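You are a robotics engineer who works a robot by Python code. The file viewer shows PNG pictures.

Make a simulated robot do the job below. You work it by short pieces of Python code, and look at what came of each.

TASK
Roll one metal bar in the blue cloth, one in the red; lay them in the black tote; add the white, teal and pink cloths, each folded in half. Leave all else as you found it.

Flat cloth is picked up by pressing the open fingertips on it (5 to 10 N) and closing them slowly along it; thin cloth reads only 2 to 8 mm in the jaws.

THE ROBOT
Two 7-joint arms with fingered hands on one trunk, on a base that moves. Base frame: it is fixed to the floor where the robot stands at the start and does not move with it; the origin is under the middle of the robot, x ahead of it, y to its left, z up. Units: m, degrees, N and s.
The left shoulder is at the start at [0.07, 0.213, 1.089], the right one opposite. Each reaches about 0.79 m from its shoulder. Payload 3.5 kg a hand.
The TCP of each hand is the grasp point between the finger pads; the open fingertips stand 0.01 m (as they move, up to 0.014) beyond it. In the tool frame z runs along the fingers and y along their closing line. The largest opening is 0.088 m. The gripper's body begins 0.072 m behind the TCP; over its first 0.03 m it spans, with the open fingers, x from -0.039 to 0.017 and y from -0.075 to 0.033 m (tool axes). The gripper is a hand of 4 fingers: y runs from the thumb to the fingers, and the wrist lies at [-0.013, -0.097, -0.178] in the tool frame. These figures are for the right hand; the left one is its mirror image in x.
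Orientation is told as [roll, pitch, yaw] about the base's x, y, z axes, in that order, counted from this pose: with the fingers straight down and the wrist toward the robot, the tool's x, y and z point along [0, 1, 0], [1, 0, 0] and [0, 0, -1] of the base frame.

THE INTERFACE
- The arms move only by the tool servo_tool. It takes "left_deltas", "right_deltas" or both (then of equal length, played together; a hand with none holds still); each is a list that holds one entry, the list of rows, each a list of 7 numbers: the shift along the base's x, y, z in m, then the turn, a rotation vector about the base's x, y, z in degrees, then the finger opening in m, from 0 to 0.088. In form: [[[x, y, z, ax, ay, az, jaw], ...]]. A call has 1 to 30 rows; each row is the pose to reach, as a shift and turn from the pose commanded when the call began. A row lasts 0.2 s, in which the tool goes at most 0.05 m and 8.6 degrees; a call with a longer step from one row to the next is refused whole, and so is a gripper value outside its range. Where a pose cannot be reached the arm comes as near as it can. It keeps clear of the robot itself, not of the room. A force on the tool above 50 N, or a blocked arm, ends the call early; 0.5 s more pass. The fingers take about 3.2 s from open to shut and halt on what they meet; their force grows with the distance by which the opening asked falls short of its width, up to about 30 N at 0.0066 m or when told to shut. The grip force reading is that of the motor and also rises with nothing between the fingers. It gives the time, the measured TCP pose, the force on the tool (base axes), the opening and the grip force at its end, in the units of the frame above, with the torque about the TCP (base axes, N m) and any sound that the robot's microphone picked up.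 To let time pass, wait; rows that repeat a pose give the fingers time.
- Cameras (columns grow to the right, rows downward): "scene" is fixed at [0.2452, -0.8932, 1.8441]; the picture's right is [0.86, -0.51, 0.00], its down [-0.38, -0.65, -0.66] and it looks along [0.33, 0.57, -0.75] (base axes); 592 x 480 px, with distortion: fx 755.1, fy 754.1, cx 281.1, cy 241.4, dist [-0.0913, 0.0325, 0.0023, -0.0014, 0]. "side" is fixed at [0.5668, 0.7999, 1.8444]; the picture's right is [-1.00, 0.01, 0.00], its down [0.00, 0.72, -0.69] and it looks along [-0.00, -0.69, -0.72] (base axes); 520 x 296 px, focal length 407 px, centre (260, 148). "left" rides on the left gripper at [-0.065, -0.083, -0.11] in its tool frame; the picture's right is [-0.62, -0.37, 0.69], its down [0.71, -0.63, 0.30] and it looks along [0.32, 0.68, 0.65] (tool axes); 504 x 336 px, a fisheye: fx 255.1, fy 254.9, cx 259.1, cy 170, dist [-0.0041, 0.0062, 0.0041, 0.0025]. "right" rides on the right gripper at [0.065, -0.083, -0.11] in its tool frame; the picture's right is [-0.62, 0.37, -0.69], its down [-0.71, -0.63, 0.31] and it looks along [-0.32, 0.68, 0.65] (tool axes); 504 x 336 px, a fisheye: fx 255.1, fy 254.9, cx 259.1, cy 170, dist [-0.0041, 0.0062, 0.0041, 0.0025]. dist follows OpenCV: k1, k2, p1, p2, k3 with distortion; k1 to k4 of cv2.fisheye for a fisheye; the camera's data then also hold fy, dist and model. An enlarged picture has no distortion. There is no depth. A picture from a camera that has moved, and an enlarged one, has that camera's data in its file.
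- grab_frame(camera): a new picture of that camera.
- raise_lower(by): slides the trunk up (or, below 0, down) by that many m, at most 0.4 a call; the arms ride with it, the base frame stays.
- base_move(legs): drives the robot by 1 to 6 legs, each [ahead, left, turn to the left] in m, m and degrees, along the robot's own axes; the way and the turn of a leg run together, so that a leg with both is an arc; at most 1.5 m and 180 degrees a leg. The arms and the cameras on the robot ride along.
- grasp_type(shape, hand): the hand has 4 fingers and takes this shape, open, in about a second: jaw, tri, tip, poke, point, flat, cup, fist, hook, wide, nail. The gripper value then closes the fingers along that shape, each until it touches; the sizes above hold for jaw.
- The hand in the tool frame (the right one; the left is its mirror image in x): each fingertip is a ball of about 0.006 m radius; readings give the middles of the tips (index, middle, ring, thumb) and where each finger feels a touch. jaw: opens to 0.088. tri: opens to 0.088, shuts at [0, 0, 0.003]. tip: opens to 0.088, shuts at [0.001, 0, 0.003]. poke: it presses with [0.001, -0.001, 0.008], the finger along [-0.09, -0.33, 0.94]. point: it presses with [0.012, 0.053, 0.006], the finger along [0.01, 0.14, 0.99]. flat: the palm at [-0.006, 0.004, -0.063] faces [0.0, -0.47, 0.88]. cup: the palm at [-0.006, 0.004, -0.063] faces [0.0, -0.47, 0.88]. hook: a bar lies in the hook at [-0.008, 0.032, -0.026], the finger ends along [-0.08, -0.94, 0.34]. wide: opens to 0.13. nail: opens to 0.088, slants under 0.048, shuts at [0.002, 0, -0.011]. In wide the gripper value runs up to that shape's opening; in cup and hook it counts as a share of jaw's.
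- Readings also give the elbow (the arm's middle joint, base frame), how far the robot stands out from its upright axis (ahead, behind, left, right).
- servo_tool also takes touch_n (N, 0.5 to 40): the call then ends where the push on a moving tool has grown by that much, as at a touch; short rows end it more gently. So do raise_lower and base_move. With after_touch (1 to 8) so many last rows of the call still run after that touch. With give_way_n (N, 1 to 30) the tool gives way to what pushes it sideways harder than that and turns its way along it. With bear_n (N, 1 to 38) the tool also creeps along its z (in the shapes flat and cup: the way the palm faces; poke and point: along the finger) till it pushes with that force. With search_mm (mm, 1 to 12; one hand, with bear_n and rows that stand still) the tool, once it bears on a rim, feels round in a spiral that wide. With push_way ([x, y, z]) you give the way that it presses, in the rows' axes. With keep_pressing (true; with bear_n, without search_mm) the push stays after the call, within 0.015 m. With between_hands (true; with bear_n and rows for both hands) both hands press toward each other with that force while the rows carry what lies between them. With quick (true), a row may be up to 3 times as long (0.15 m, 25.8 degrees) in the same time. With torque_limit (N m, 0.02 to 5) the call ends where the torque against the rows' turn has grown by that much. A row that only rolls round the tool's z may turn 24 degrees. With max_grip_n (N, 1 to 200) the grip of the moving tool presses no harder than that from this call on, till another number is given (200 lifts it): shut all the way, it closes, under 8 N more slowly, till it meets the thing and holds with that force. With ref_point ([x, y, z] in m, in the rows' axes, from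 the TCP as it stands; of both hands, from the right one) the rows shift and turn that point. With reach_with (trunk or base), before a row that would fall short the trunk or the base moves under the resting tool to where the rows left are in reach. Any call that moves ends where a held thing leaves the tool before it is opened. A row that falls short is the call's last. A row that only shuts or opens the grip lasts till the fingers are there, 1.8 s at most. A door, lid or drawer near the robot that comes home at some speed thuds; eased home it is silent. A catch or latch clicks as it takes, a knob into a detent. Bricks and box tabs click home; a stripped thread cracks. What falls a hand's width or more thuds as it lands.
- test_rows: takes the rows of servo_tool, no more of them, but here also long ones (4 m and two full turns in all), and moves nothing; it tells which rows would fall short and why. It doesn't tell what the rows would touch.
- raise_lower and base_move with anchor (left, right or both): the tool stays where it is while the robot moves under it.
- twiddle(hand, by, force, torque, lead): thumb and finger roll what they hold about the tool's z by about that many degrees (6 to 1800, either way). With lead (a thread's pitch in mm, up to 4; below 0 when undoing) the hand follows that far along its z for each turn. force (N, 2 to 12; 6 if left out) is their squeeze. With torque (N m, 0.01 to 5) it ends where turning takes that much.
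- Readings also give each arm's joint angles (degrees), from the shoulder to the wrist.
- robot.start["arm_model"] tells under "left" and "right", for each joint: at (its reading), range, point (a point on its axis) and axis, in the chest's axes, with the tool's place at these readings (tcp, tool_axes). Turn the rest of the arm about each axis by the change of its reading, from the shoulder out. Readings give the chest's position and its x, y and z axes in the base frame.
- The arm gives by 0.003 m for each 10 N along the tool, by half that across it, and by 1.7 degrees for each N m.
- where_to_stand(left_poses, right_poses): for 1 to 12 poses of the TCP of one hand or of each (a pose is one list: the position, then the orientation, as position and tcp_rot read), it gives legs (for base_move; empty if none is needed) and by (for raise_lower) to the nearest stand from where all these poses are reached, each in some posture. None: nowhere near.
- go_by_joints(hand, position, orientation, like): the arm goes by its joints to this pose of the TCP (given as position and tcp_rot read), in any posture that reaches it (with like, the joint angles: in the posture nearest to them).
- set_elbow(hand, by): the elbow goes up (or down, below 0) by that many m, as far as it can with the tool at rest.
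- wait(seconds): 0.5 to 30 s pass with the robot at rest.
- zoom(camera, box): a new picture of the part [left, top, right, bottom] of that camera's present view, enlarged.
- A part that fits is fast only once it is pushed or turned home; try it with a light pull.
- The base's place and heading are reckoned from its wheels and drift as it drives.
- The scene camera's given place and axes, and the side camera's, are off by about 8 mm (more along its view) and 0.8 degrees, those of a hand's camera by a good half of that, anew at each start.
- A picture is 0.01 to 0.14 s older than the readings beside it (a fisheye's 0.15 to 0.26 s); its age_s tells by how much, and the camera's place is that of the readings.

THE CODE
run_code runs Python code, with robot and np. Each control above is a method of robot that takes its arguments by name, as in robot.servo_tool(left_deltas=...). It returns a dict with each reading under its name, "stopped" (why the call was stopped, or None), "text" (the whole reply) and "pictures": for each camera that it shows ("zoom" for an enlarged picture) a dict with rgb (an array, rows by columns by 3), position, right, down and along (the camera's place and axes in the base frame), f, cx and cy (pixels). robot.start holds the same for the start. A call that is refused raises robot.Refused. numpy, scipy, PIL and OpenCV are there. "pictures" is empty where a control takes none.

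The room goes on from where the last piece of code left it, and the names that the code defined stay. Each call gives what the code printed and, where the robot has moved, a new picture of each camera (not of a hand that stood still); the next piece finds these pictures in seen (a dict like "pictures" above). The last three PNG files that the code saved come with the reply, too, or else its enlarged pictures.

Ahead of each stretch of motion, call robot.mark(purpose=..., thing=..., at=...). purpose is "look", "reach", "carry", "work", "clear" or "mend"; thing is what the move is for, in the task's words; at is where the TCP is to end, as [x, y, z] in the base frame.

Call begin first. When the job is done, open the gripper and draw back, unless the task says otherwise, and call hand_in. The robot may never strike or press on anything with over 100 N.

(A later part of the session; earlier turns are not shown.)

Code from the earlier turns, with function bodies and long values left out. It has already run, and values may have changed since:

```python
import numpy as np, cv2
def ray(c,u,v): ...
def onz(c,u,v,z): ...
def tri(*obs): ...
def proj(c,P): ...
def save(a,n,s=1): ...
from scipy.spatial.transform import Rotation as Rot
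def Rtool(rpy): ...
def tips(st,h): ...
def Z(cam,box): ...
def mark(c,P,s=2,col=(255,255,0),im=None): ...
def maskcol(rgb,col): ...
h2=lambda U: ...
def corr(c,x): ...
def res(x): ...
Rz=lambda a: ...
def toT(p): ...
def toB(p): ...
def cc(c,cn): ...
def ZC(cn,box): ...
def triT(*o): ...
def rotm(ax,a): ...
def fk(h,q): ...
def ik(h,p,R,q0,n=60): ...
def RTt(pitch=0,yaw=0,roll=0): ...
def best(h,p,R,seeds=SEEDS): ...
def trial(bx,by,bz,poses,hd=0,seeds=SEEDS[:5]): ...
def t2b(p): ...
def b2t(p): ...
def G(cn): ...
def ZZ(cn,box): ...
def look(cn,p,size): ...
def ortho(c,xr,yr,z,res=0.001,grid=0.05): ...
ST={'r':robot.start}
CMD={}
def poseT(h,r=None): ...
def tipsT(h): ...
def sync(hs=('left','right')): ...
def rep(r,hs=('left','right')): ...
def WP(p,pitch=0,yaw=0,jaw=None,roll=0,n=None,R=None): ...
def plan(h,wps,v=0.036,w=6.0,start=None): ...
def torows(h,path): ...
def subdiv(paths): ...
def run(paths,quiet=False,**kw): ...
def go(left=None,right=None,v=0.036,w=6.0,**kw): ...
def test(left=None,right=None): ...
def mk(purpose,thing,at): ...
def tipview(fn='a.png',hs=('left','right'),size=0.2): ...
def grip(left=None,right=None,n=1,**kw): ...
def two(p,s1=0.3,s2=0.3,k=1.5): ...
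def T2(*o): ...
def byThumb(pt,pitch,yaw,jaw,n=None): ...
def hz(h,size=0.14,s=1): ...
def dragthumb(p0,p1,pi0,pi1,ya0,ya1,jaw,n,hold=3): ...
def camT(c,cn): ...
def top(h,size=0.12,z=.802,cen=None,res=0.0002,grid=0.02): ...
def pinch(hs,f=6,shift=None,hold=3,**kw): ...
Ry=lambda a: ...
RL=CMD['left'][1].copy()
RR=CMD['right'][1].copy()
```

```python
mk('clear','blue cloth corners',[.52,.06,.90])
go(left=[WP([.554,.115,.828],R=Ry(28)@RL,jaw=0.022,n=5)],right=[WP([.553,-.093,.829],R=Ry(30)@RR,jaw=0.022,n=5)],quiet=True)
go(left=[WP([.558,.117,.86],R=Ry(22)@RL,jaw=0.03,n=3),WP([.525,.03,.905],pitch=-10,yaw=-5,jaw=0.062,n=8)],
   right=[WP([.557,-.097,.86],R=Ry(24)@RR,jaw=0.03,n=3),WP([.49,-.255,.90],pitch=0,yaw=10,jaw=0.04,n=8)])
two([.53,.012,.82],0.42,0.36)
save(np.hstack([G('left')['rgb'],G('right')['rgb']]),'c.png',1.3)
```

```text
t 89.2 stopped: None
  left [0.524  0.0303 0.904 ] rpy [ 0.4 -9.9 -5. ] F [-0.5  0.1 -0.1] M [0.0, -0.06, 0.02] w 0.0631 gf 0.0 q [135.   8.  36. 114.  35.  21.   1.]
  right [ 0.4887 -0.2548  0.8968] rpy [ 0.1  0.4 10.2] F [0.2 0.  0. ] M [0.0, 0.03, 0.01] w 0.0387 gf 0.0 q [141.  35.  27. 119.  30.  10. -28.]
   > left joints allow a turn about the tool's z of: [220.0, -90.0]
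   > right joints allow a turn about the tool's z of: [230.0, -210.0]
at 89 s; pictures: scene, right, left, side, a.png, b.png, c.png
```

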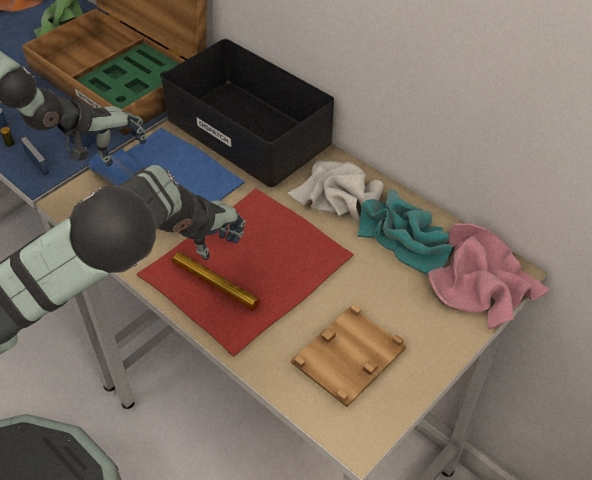

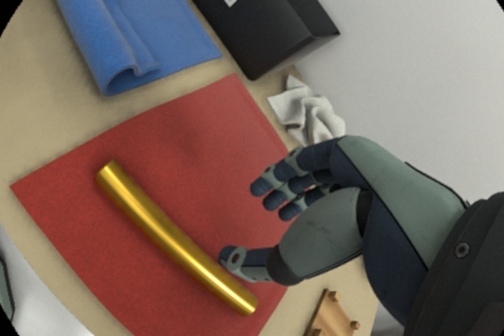

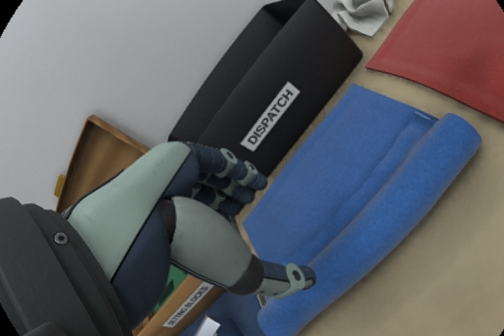

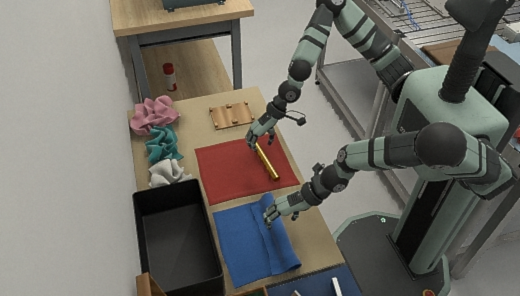

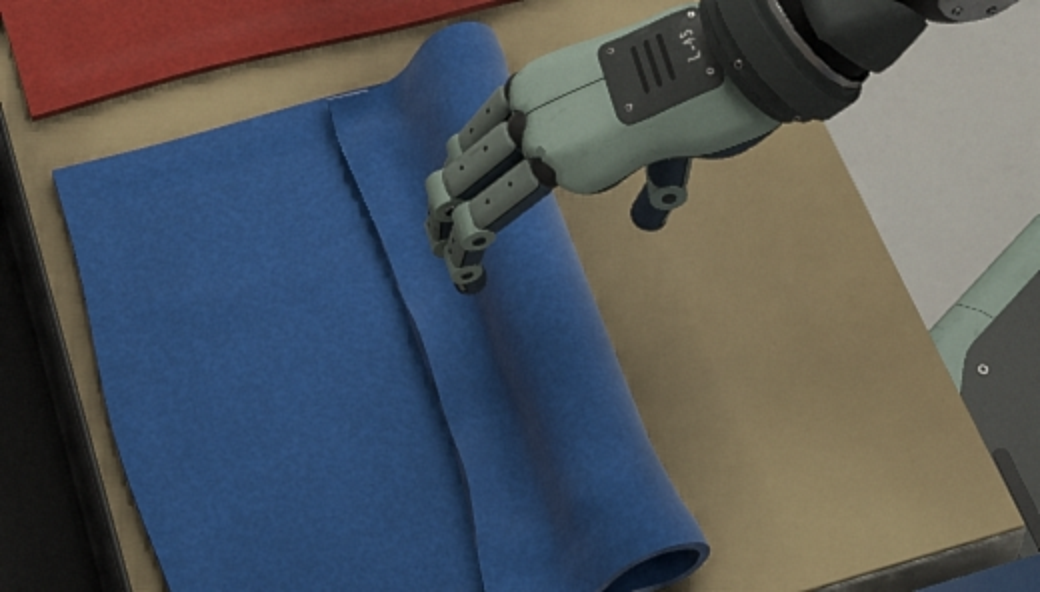

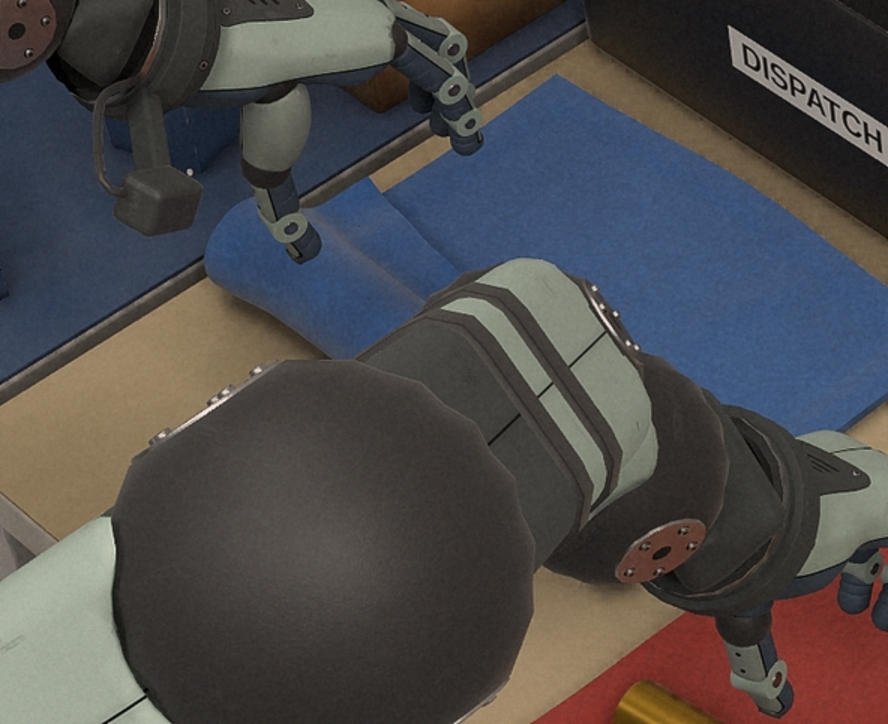

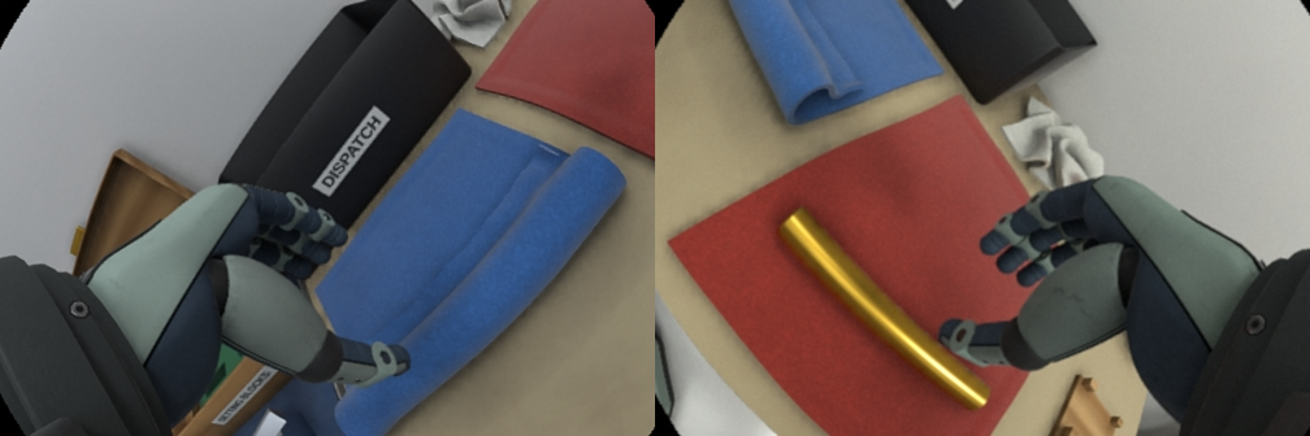

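```python
mk('reach','blue roll',[.47,.005,.83])
save(ortho(look('side',[.56,.0,.80],0.5),[.42,.72],[-.16,.18],.818,res=0.0005),'a.png')
save(ortho(G('left'),[.42,.72],[-.16,.18],.818,res=0.0005),'b.png')
r=robot.grasp_type(shape='flat',hand='left');rep(r,['left']);print(r['left_fingertips'])
tipview('c.png',hs=('left',),size=0.3)
```

```text
t 90.1 stopped: None
  left [0.5239 0.0303 0.9039] rpy [ 0.4 -9.9 -5.1] F [-0.7 -0.1 -0.1] M [0.03, -0.09, 0.05] w 0.0 gf 0.0 q [135.   8.  36. 114.  35.  21.   1.]
[[-0.0085, 0.0799, -0.0193], [0.0087, 0.0861, -0.0131], [0.027, 0.0787, -0.0169], [-0.04, 0.0429, -0.0373]]
at 90 s; pictures: scene, left, side, a.png, b.png, c.png
```

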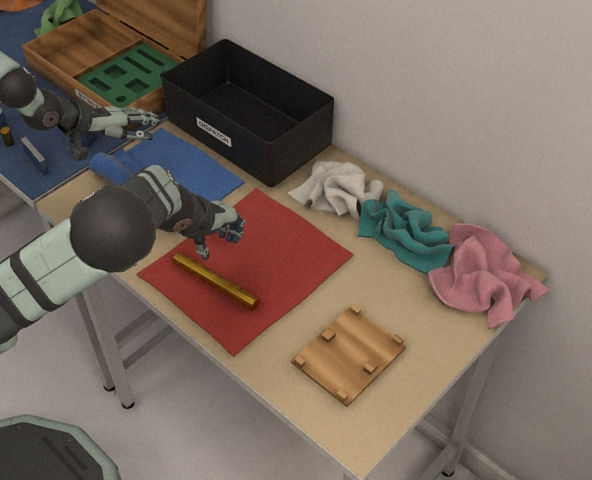

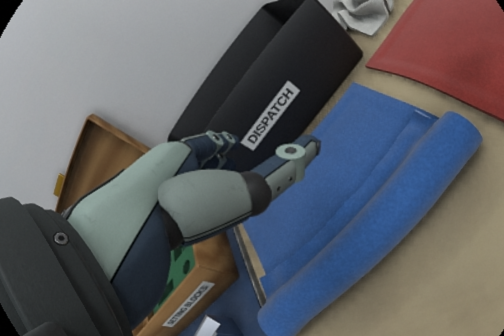

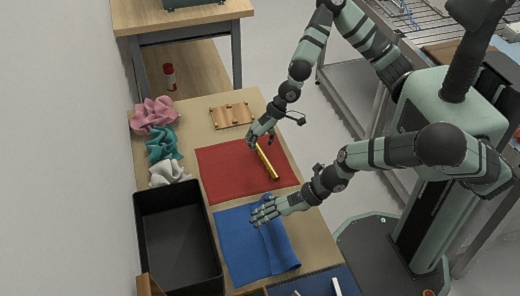

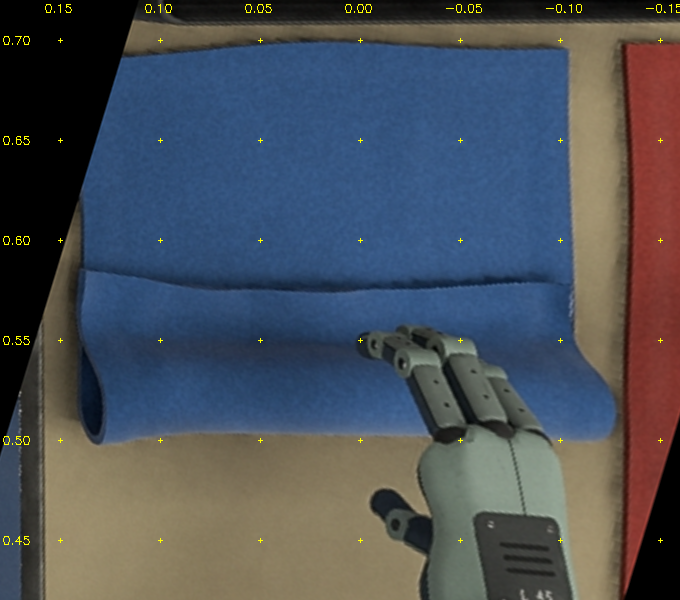

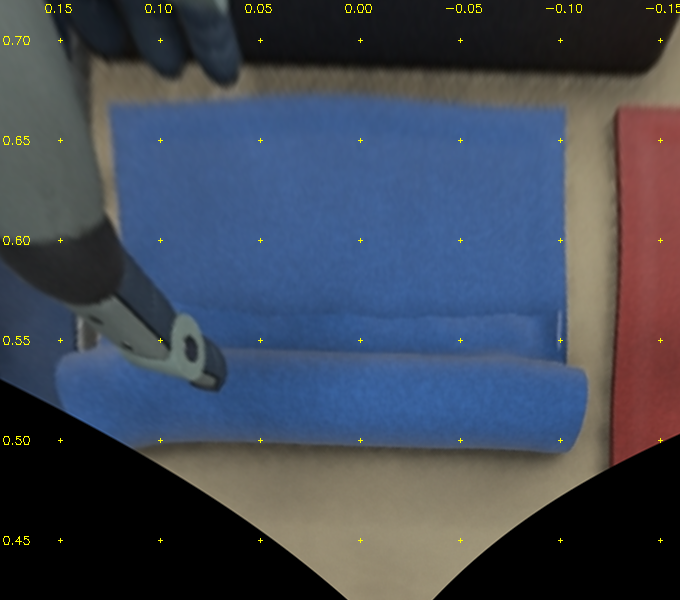

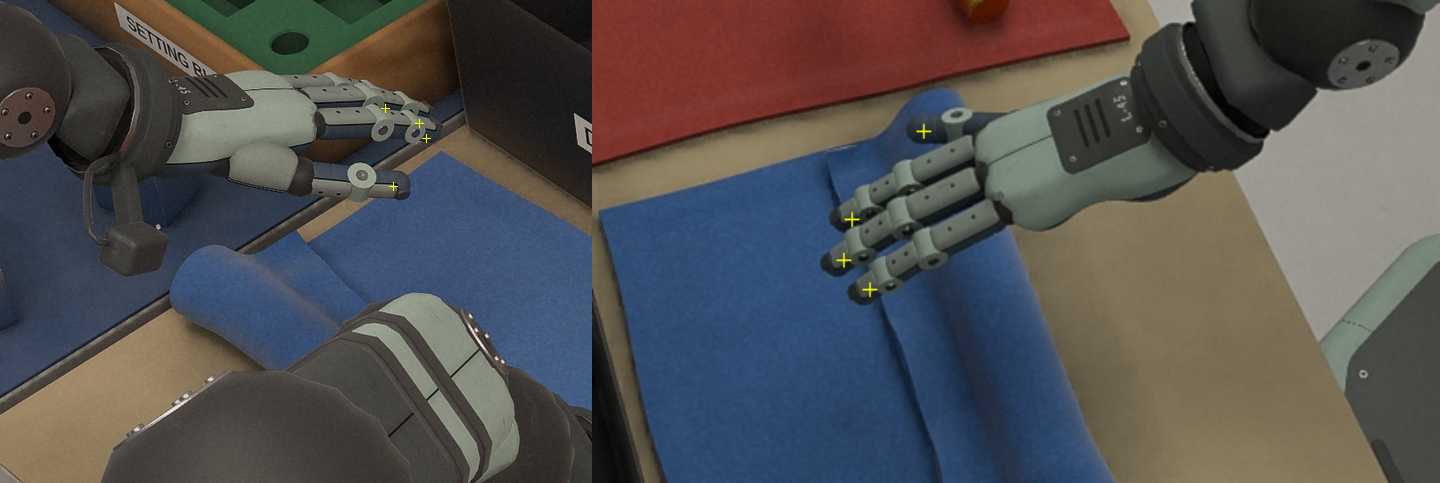

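```python
sync(['left']);CMD['left'][2]=0.088
test(left=[WP([.462,.007,.81],pitch=-27),WP([.462,.007,.792],pitch=-27),WP([.604,.007,.796],pitch=-27)])
print(robot.test_rows.__doc__)
```

```text
test 10 rows: every row is in reach
left fingertips at the last pose, as now bent (base frame): [[0.64, 0.188, 0.849], [0.643, 0.207, 0.847], [0.63, 0.222, 0.847], [0.609, 0.146, 0.849]]
None
at 90 s; pictures: scene, side
```

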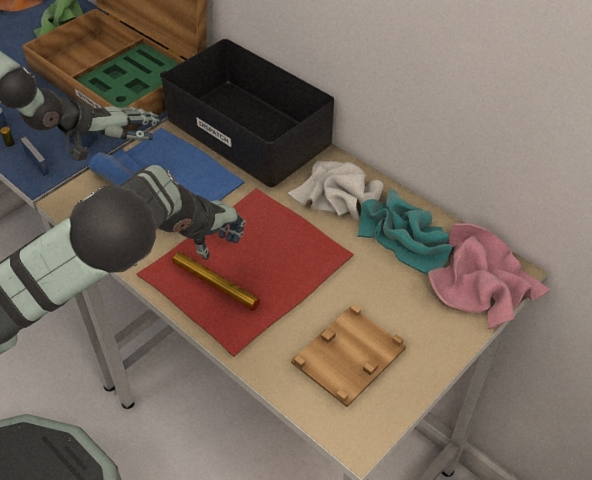

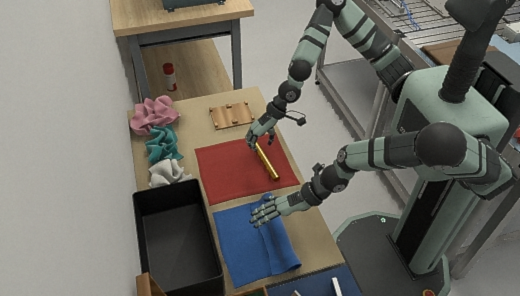

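```python
mk('reach','blue roll',[.462,.007,.792])
go(left=[WP([.47,.01,.84],pitch=-24,n=4),WP([.462,.007,.806],pitch=-27,n=3)],quiet=True)
r=go(left=[WP([.462,.007,.784],pitch=-27,n=6)],touch_n=3);print(r['left_fingertips'])
tipview('c.png',hs=('left',),size=0.3)
save(look('right',[.53,-.08,.82],0.2)['rgb'],'a.png',1.5)
```

```text
t 93.9 stopped: stopped in row 6 (left hand): the force on the tool changed by as much as was asked; the commanded pose now lies on the row's line, as far along as the tool got
  left [0.4624 0.006  0.7861] rpy [ -0.2 -26.9  -0.2] F [-0.2 -0.4  0.5] M [0.01, 0.0, 0.08] w 0.0806 gf 0.1 q [108. -22.  30. 117.  79.  54.  67.]
   > left joints allow a turn about the tool's z of: [10.0, 0.0]
   > stopped in row 6 (left hand): the force on the tool changed by as much as was asked; the commanded pose now lies on the row's line, as far along as the tool got
[[-0.01, 0.08, -0.021], [0.0097, 0.0887, -0.0163], [0.0285, 0.0812, -0.0199], [-0.0341, 0.0469, -0.0399]]
at 94 s; pictures: scene, left, side, c.png, a.png
```

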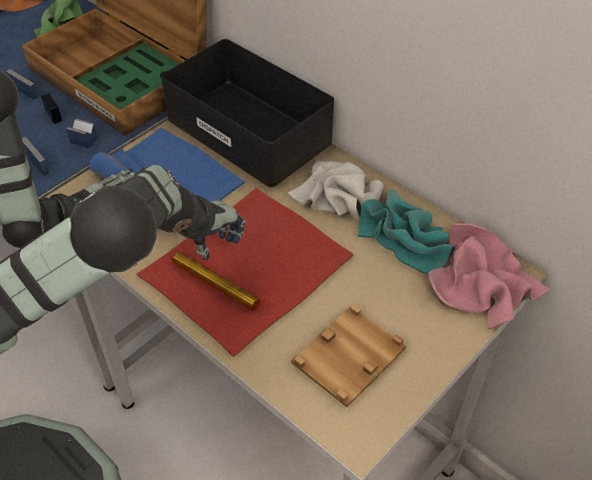

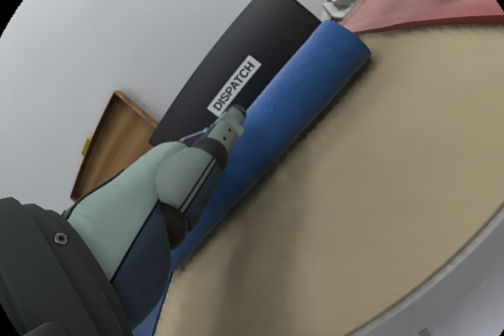

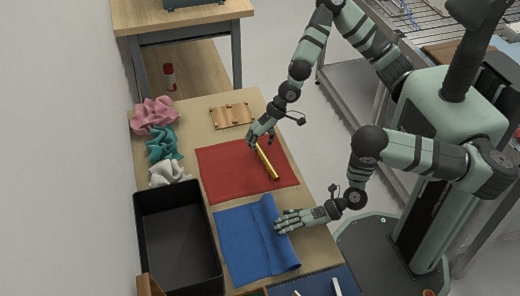

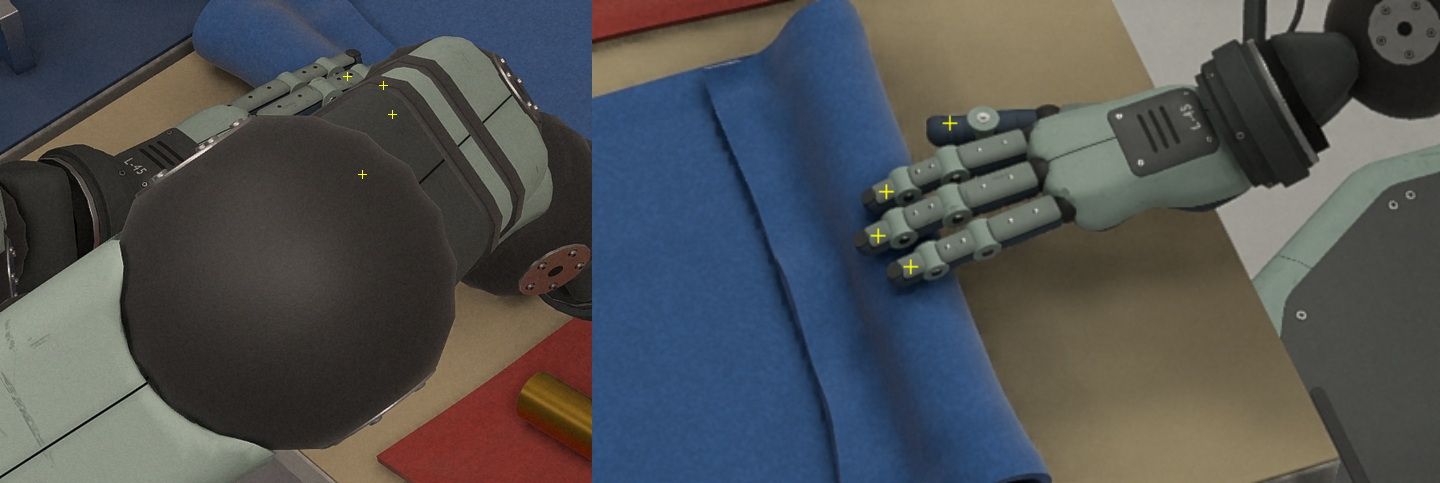

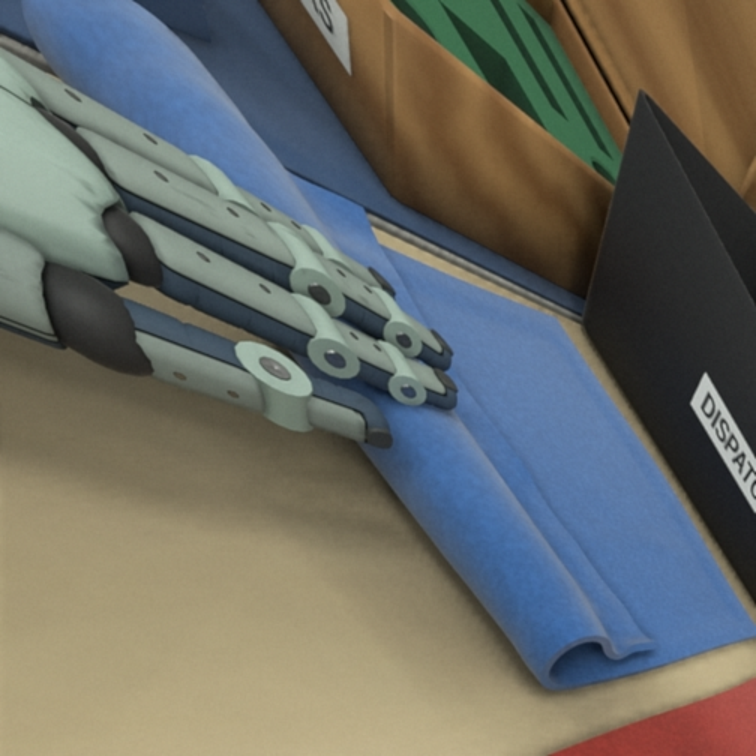

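```python
mk('work','roll the bar in the blue cloth',[.532,.007,.79])
def stroke(h,dx,f=5,step=0.009,hold=3,dz=0,dy=0):
    p,R,j=CMD[h];n=int(np.ceil(abs(dx)/step))
    return run({h:[(p,R,j)]*hold+[(p+np.array([dx,dy,dz])*s,R,j) for s in np.linspace(0,1,n+1)[1:]]},bear_n=f)
r=stroke('left',0.07)
save(look('side',[.55,.012,.82],0.42)['rgb'],'b.png',2)
save(look('right',[.55,-.06,.82],0.2)['rgb'],'a.png',1.5)
```

```text
t 96.6 stopped: None
  left [0.5322 0.0055 0.7854] rpy [ -0.8 -28.   -0.1] F [-3.4 -0.6  9.9] M [-0.17, -0.43, -0.01] w 0.0 gf 0.1 q [111. -18.  24. 105.  50.  52.  38.]
   > left joints allow a turn about the tool's z of: [10.0, -100.0]
at 97 s; pictures: scene, left, side, b.png, a.png
```

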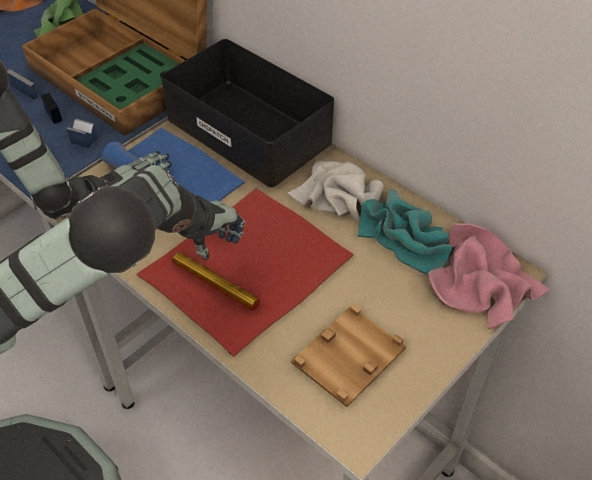

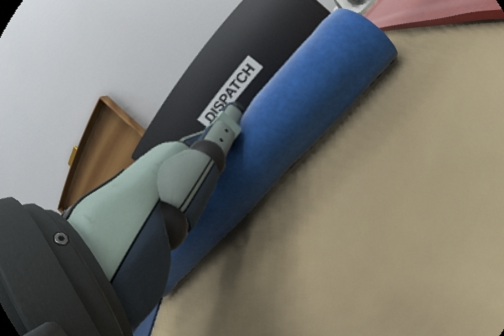

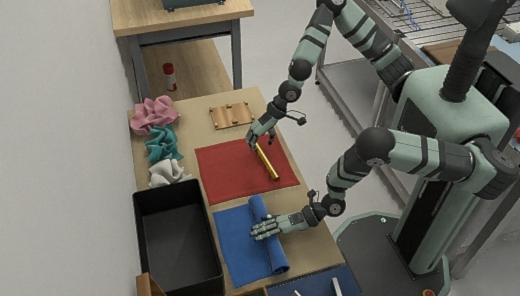

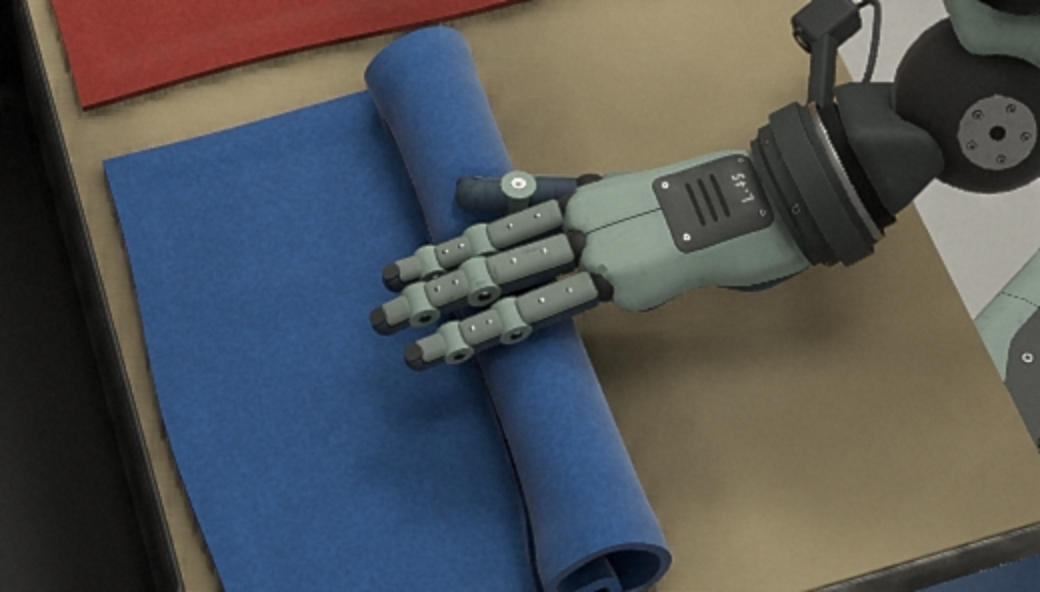

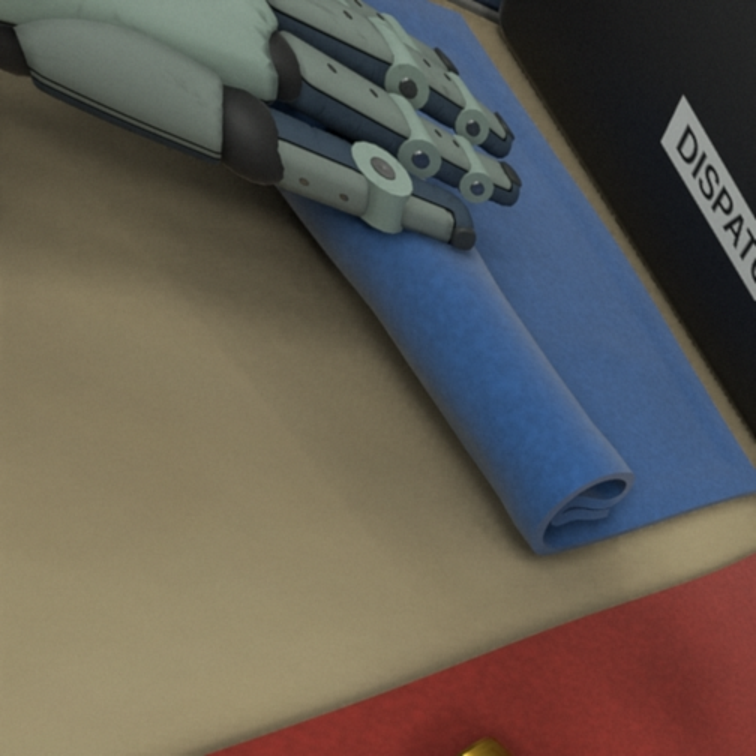

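```python
mk('work','roll the bar in the blue cloth',[.605,.007,.79])
r=stroke('left',0.074,f=5,hold=0,dz=0.003)
save(look('side',[.58,.012,.82],0.42)['rgb'],'b.png',2)
save(look('right',[.58,-.06,.82],0.2)['rgb'],'a.png',1.5)
save(ortho(look('side',[.58,.0,.80],0.5),[.48,.74],[-.16,.18],.82,res=0.0005),'c.png')
```

```text
t 98.9 stopped: None
  left [0.6055 0.0058 0.787 ] rpy [ -0.3 -27.   -0.1] F [-1.8 -0.9  2.7] M [0.01, -0.05, 0.1] w 0.0806 gf 0.0 q [110. -17.  16.  90.  31.  41.  22.]
   > left joints allow a turn about the tool's z of: [20.0, -70.0]
at 99 s; pictures: scene, left, side, b.png, a.png, c.png
```

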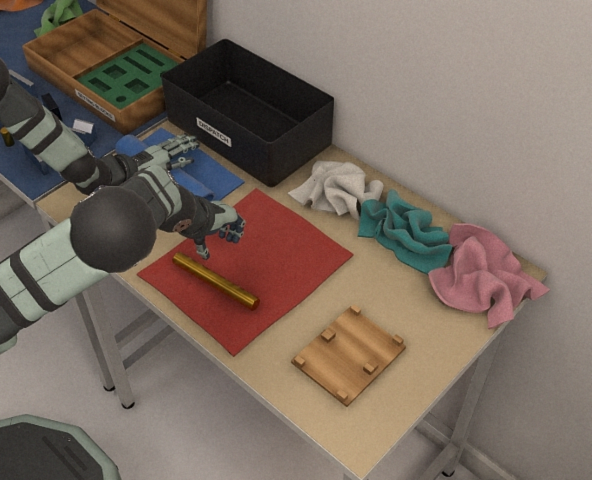

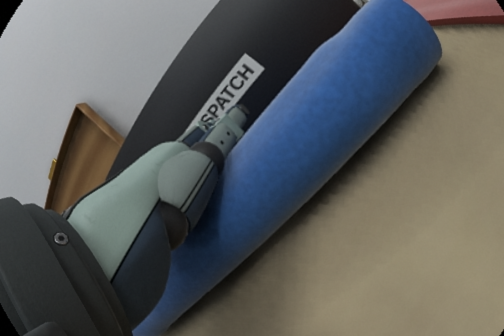

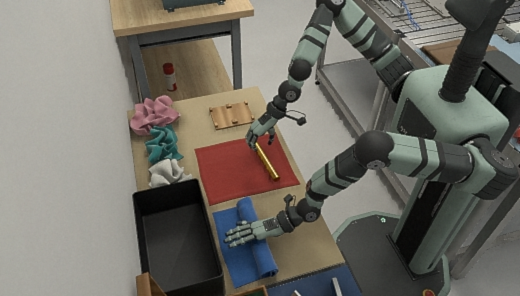

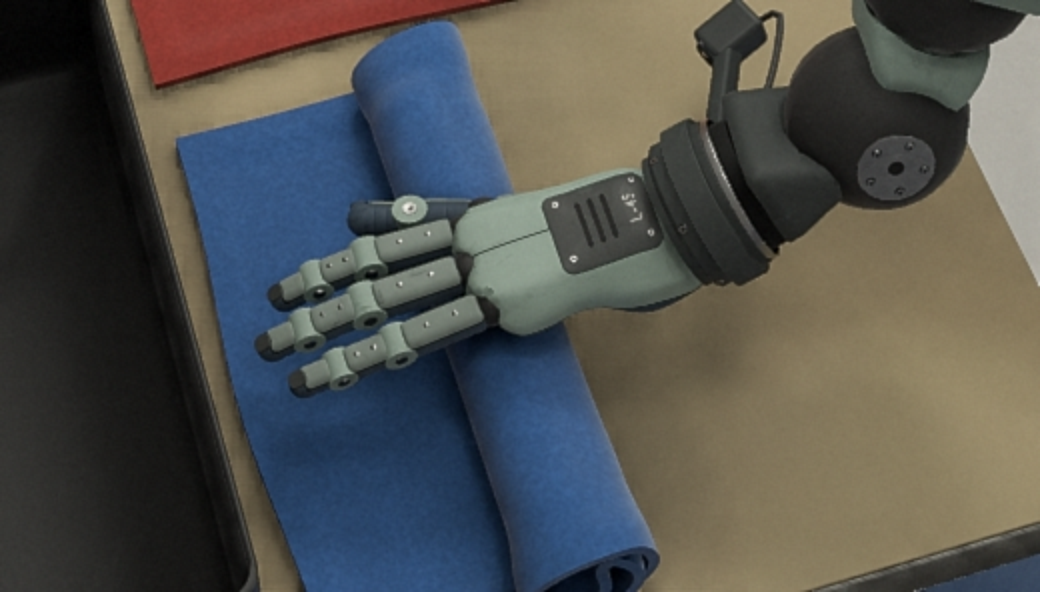

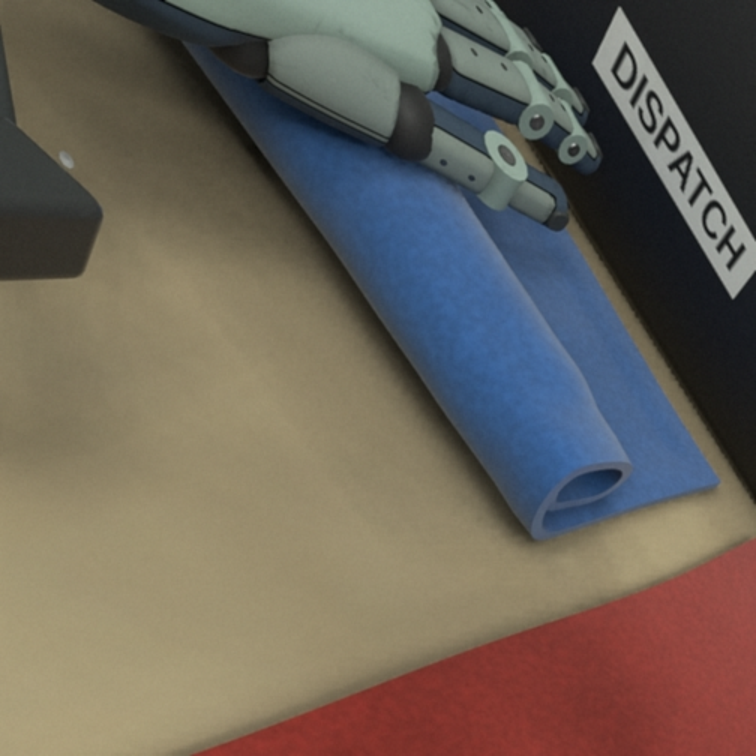

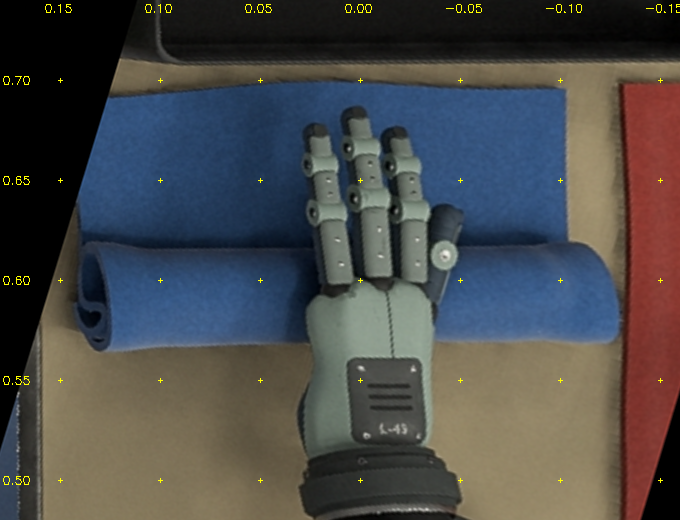

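```python
mk('work','roll the bar in the blue cloth',[.622,.007,.795])
go(left=[WP([.604,.007,.808],pitch=-27,n=2),WP([.565,.007,.818],pitch=-27,n=2),WP([.53,.007,.806],pitch=-27,n=2)],quiet=True)
save(ortho(look('side',[.58,.0,.80],0.5),[.48,.74],[-.16,.18],.82,res=0.0005),'c.png')
save(look('right',[.58,-.06,.82],0.2)['rgb'],'a.png',1.5)
```

```text
at 101 s; pictures: scene, left, side, c.png, a.png
```

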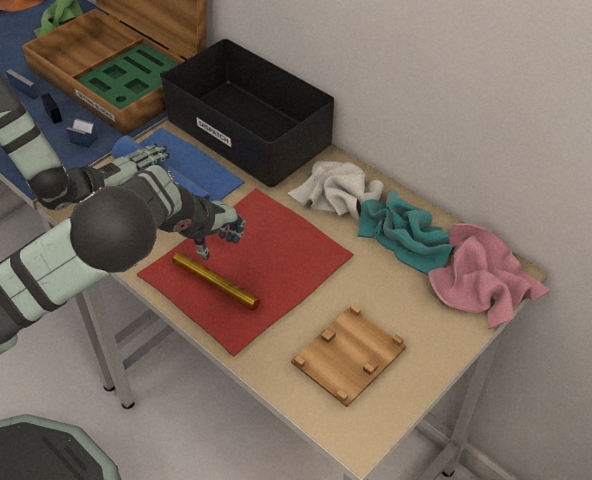

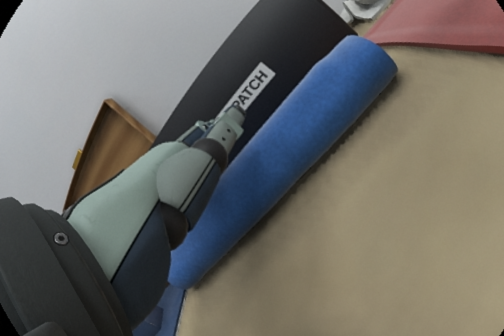

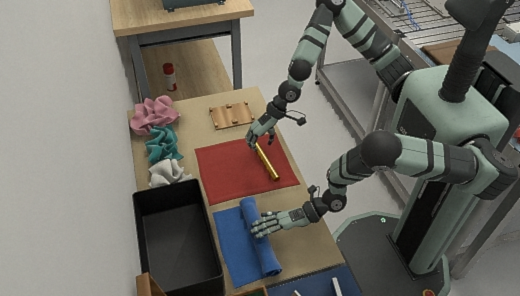

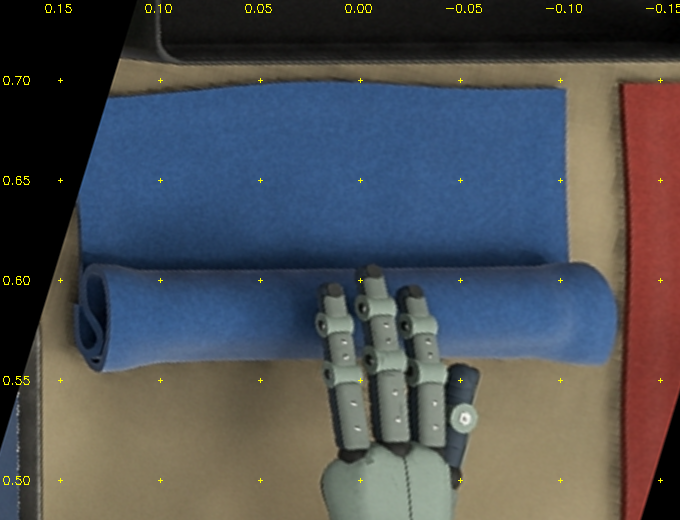

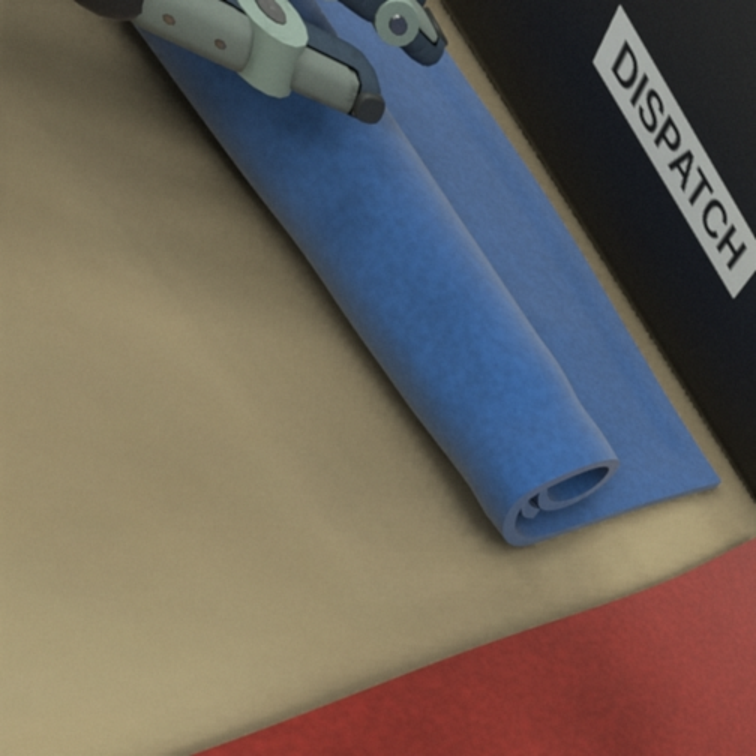

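```python
go(left=[WP([.521,.007,.791],pitch=-27,n=3)],quiet=True)
r=stroke('left',0.104,f=5,hold=2,dz=0.002)
print(tipsT('left').round(3))
save(ortho(look('side',[.6,.0,.80],0.5),[.52,.74],[-.16,.18],.82,res=0.0005),'b.png')
p=CMD['left'][0]
go(left=[WP([.622,.007,p[2]+.018],pitch=-27,n=2),WP([.595,.007,p[2]+.024],pitch=-25,n=2),WP([.572,.007,p[2]+.018],pitch=-24,n=2)],quiet=True)
save(ortho(look('side',[.6,.0,.80],0.5),[.52,.74],[-.16,.18],.82,res=0.0005),'c.png')
save(look('right',[.62,-.06,.82],0.2)['rgb'],'a.png',1.5)
```

```text
t 105.4 stopped: None
  left [0.6258 0.0084 0.7897] rpy [ -0.8 -27.4   0.5] F [-2.1  0.9  8.2] M [-0.23, -0.16, 0.04] w 0.0806 gf 0.1 q [108. -12.  19.  85.  29.  40.  14.]
   > left joints allow a turn about the tool's z of: [100.0, -70.0]
[[ 0.688 -0.     0.844]
 [ 0.697  0.019  0.845]
 [ 0.689  0.038  0.846]
 [ 0.649 -0.025  0.846]]
at 107 s; pictures: scene, left, side, b.png, c.png, a.png
```

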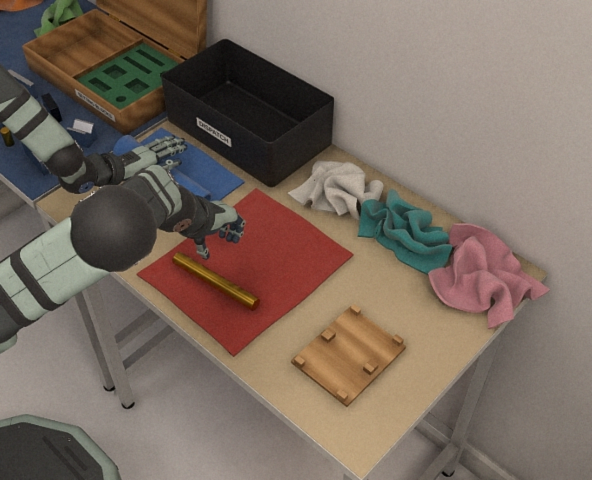

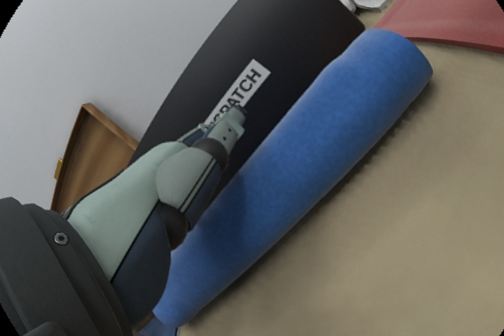

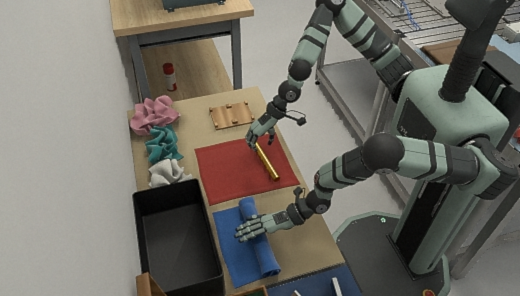

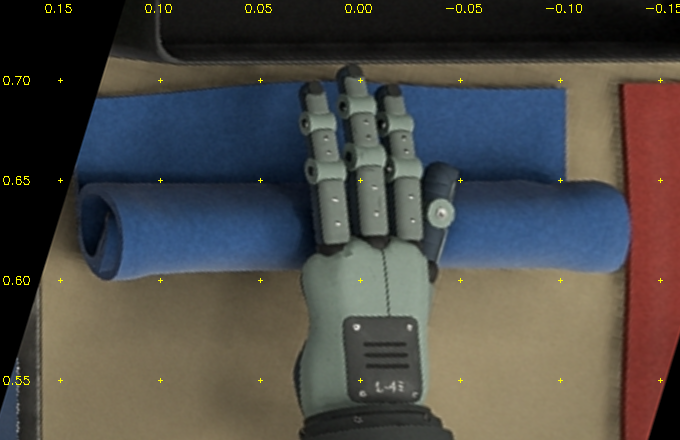

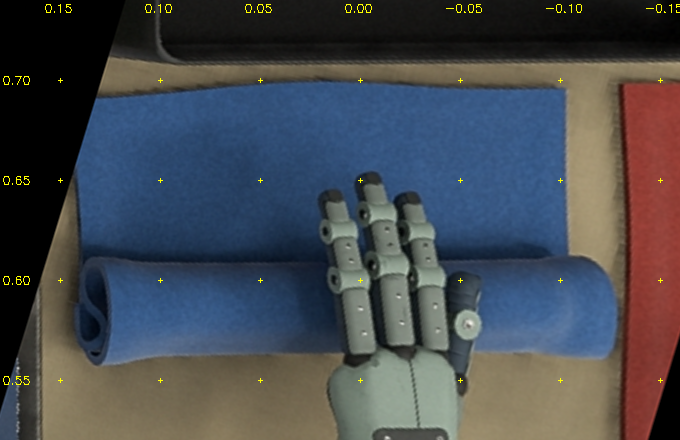

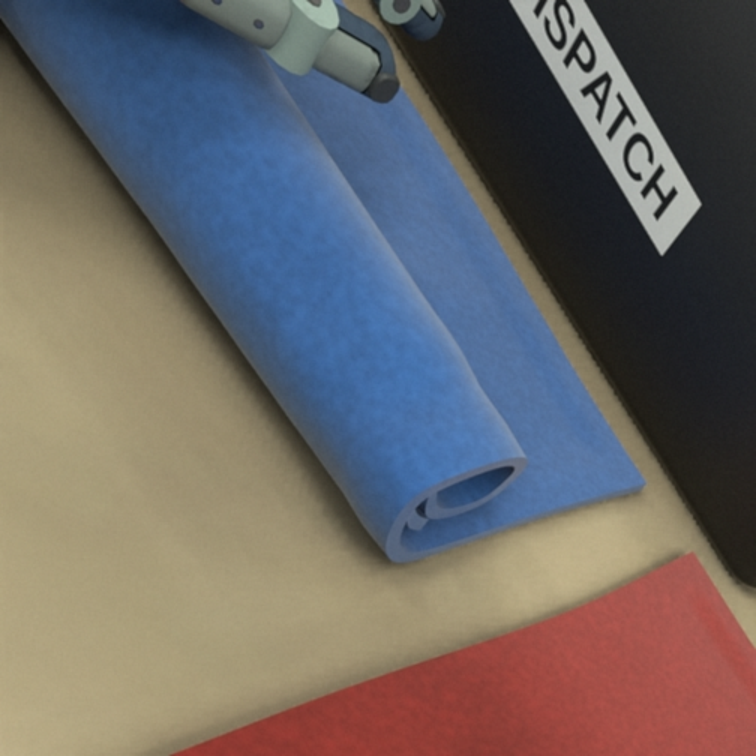

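```python
test(left=[WP([.581,.008,.87],pitch=-5),WP([.581,.008,.823]),WP([.49,.008,.826]),WP([.49,.008,.87]),WP([.43,.022,.81],pitch=-27,yaw=-14),WP([.43,.022,.79],pitch=-27,yaw=-14)])
test(left=[WP([.43,.022,.79],pitch=-27,yaw=-14),WP([.59,.022,.79],pitch=-27,yaw=-14,n=6),WP([.505,.022,.80],pitch=-27,yaw=-14,n=4)],right=[WP([.52,-.16,.90],yaw=45,jaw=0.0,n=8),WP([.565,-.072,.852],yaw=55,n=5)])
```

```text
test 18 rows: every row is in reach
left fingertips at the last pose, as now bent (base frame): [[0.469, 0.135, 0.839], [0.478, 0.154, 0.84], [0.469, 0.173, 0.84], [0.432, 0.109, 0.842]]
test 15 rows: every row is in reach
left fingertips at the last pose, as now bent (base frame): [[0.541, 0.156, 0.849], [0.55, 0.176, 0.85], [0.541, 0.194, 0.85], [0.504, 0.131, 0.852]]
right fingertips at the last pose, as now bent (base frame): [[0.564, 0.117, 0.846], [0.578, 0.113, 0.845], [0.591, 0.109, 0.849], [0.552, 0.067, 0.847]]
at 107 s; pictures: scene, side
```

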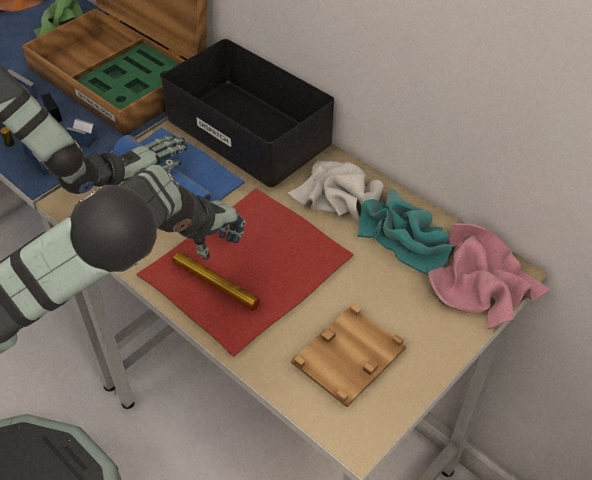

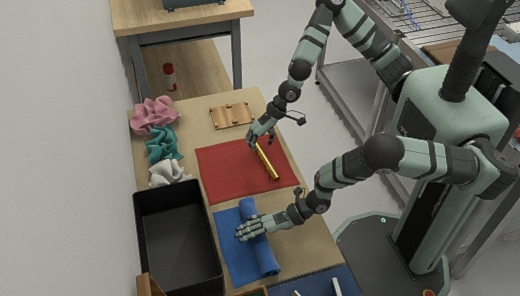

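```python
mk('reach','blue roll',[.581,.010,.824])
go(left=[WP([.581,.010,.862],pitch=-6,n=4)],quiet=True)
r=robot.grasp_type(shape='jaw',hand='left');ST['r']=r;CMD['left'][2]=0.088
go(left=[WP([.581,.010,.824],jaw=0.06,n=5)],quiet=True)
r=grip(left=0.0,max_grip_n=16);print(r['left_fingertips'])
save(look('side',[.58,.012,.82],0.42)['rgb'],'b.png',2)
```

```text
t 113.7 stopped: None
  left [0.5822 0.01   0.819 ] rpy [ 0.8  0.3 -0.2] F [ 2.7 -0.3  0.1] M [0.09, -0.06, -0.02] w 0.032 gf 16.6 q [119.  -4.  29.  86.  30.   4.   1.]
   > left_mean force: [2.01, 0.23, 0.31]
   > right_mean force: [-0.07, -0.13, 0.09]
   > left joints allow a turn about the tool's z of: [110.0, -50.0]
[[-0.0052, 0.0191, 0.0034], [0.009, 0.0181, 0.0034], [0.023, 0.0186, 0.0004], [-0.0013, -0.0286, 0.0017]]
at 114 s; pictures: scene, left, side, b.png
```

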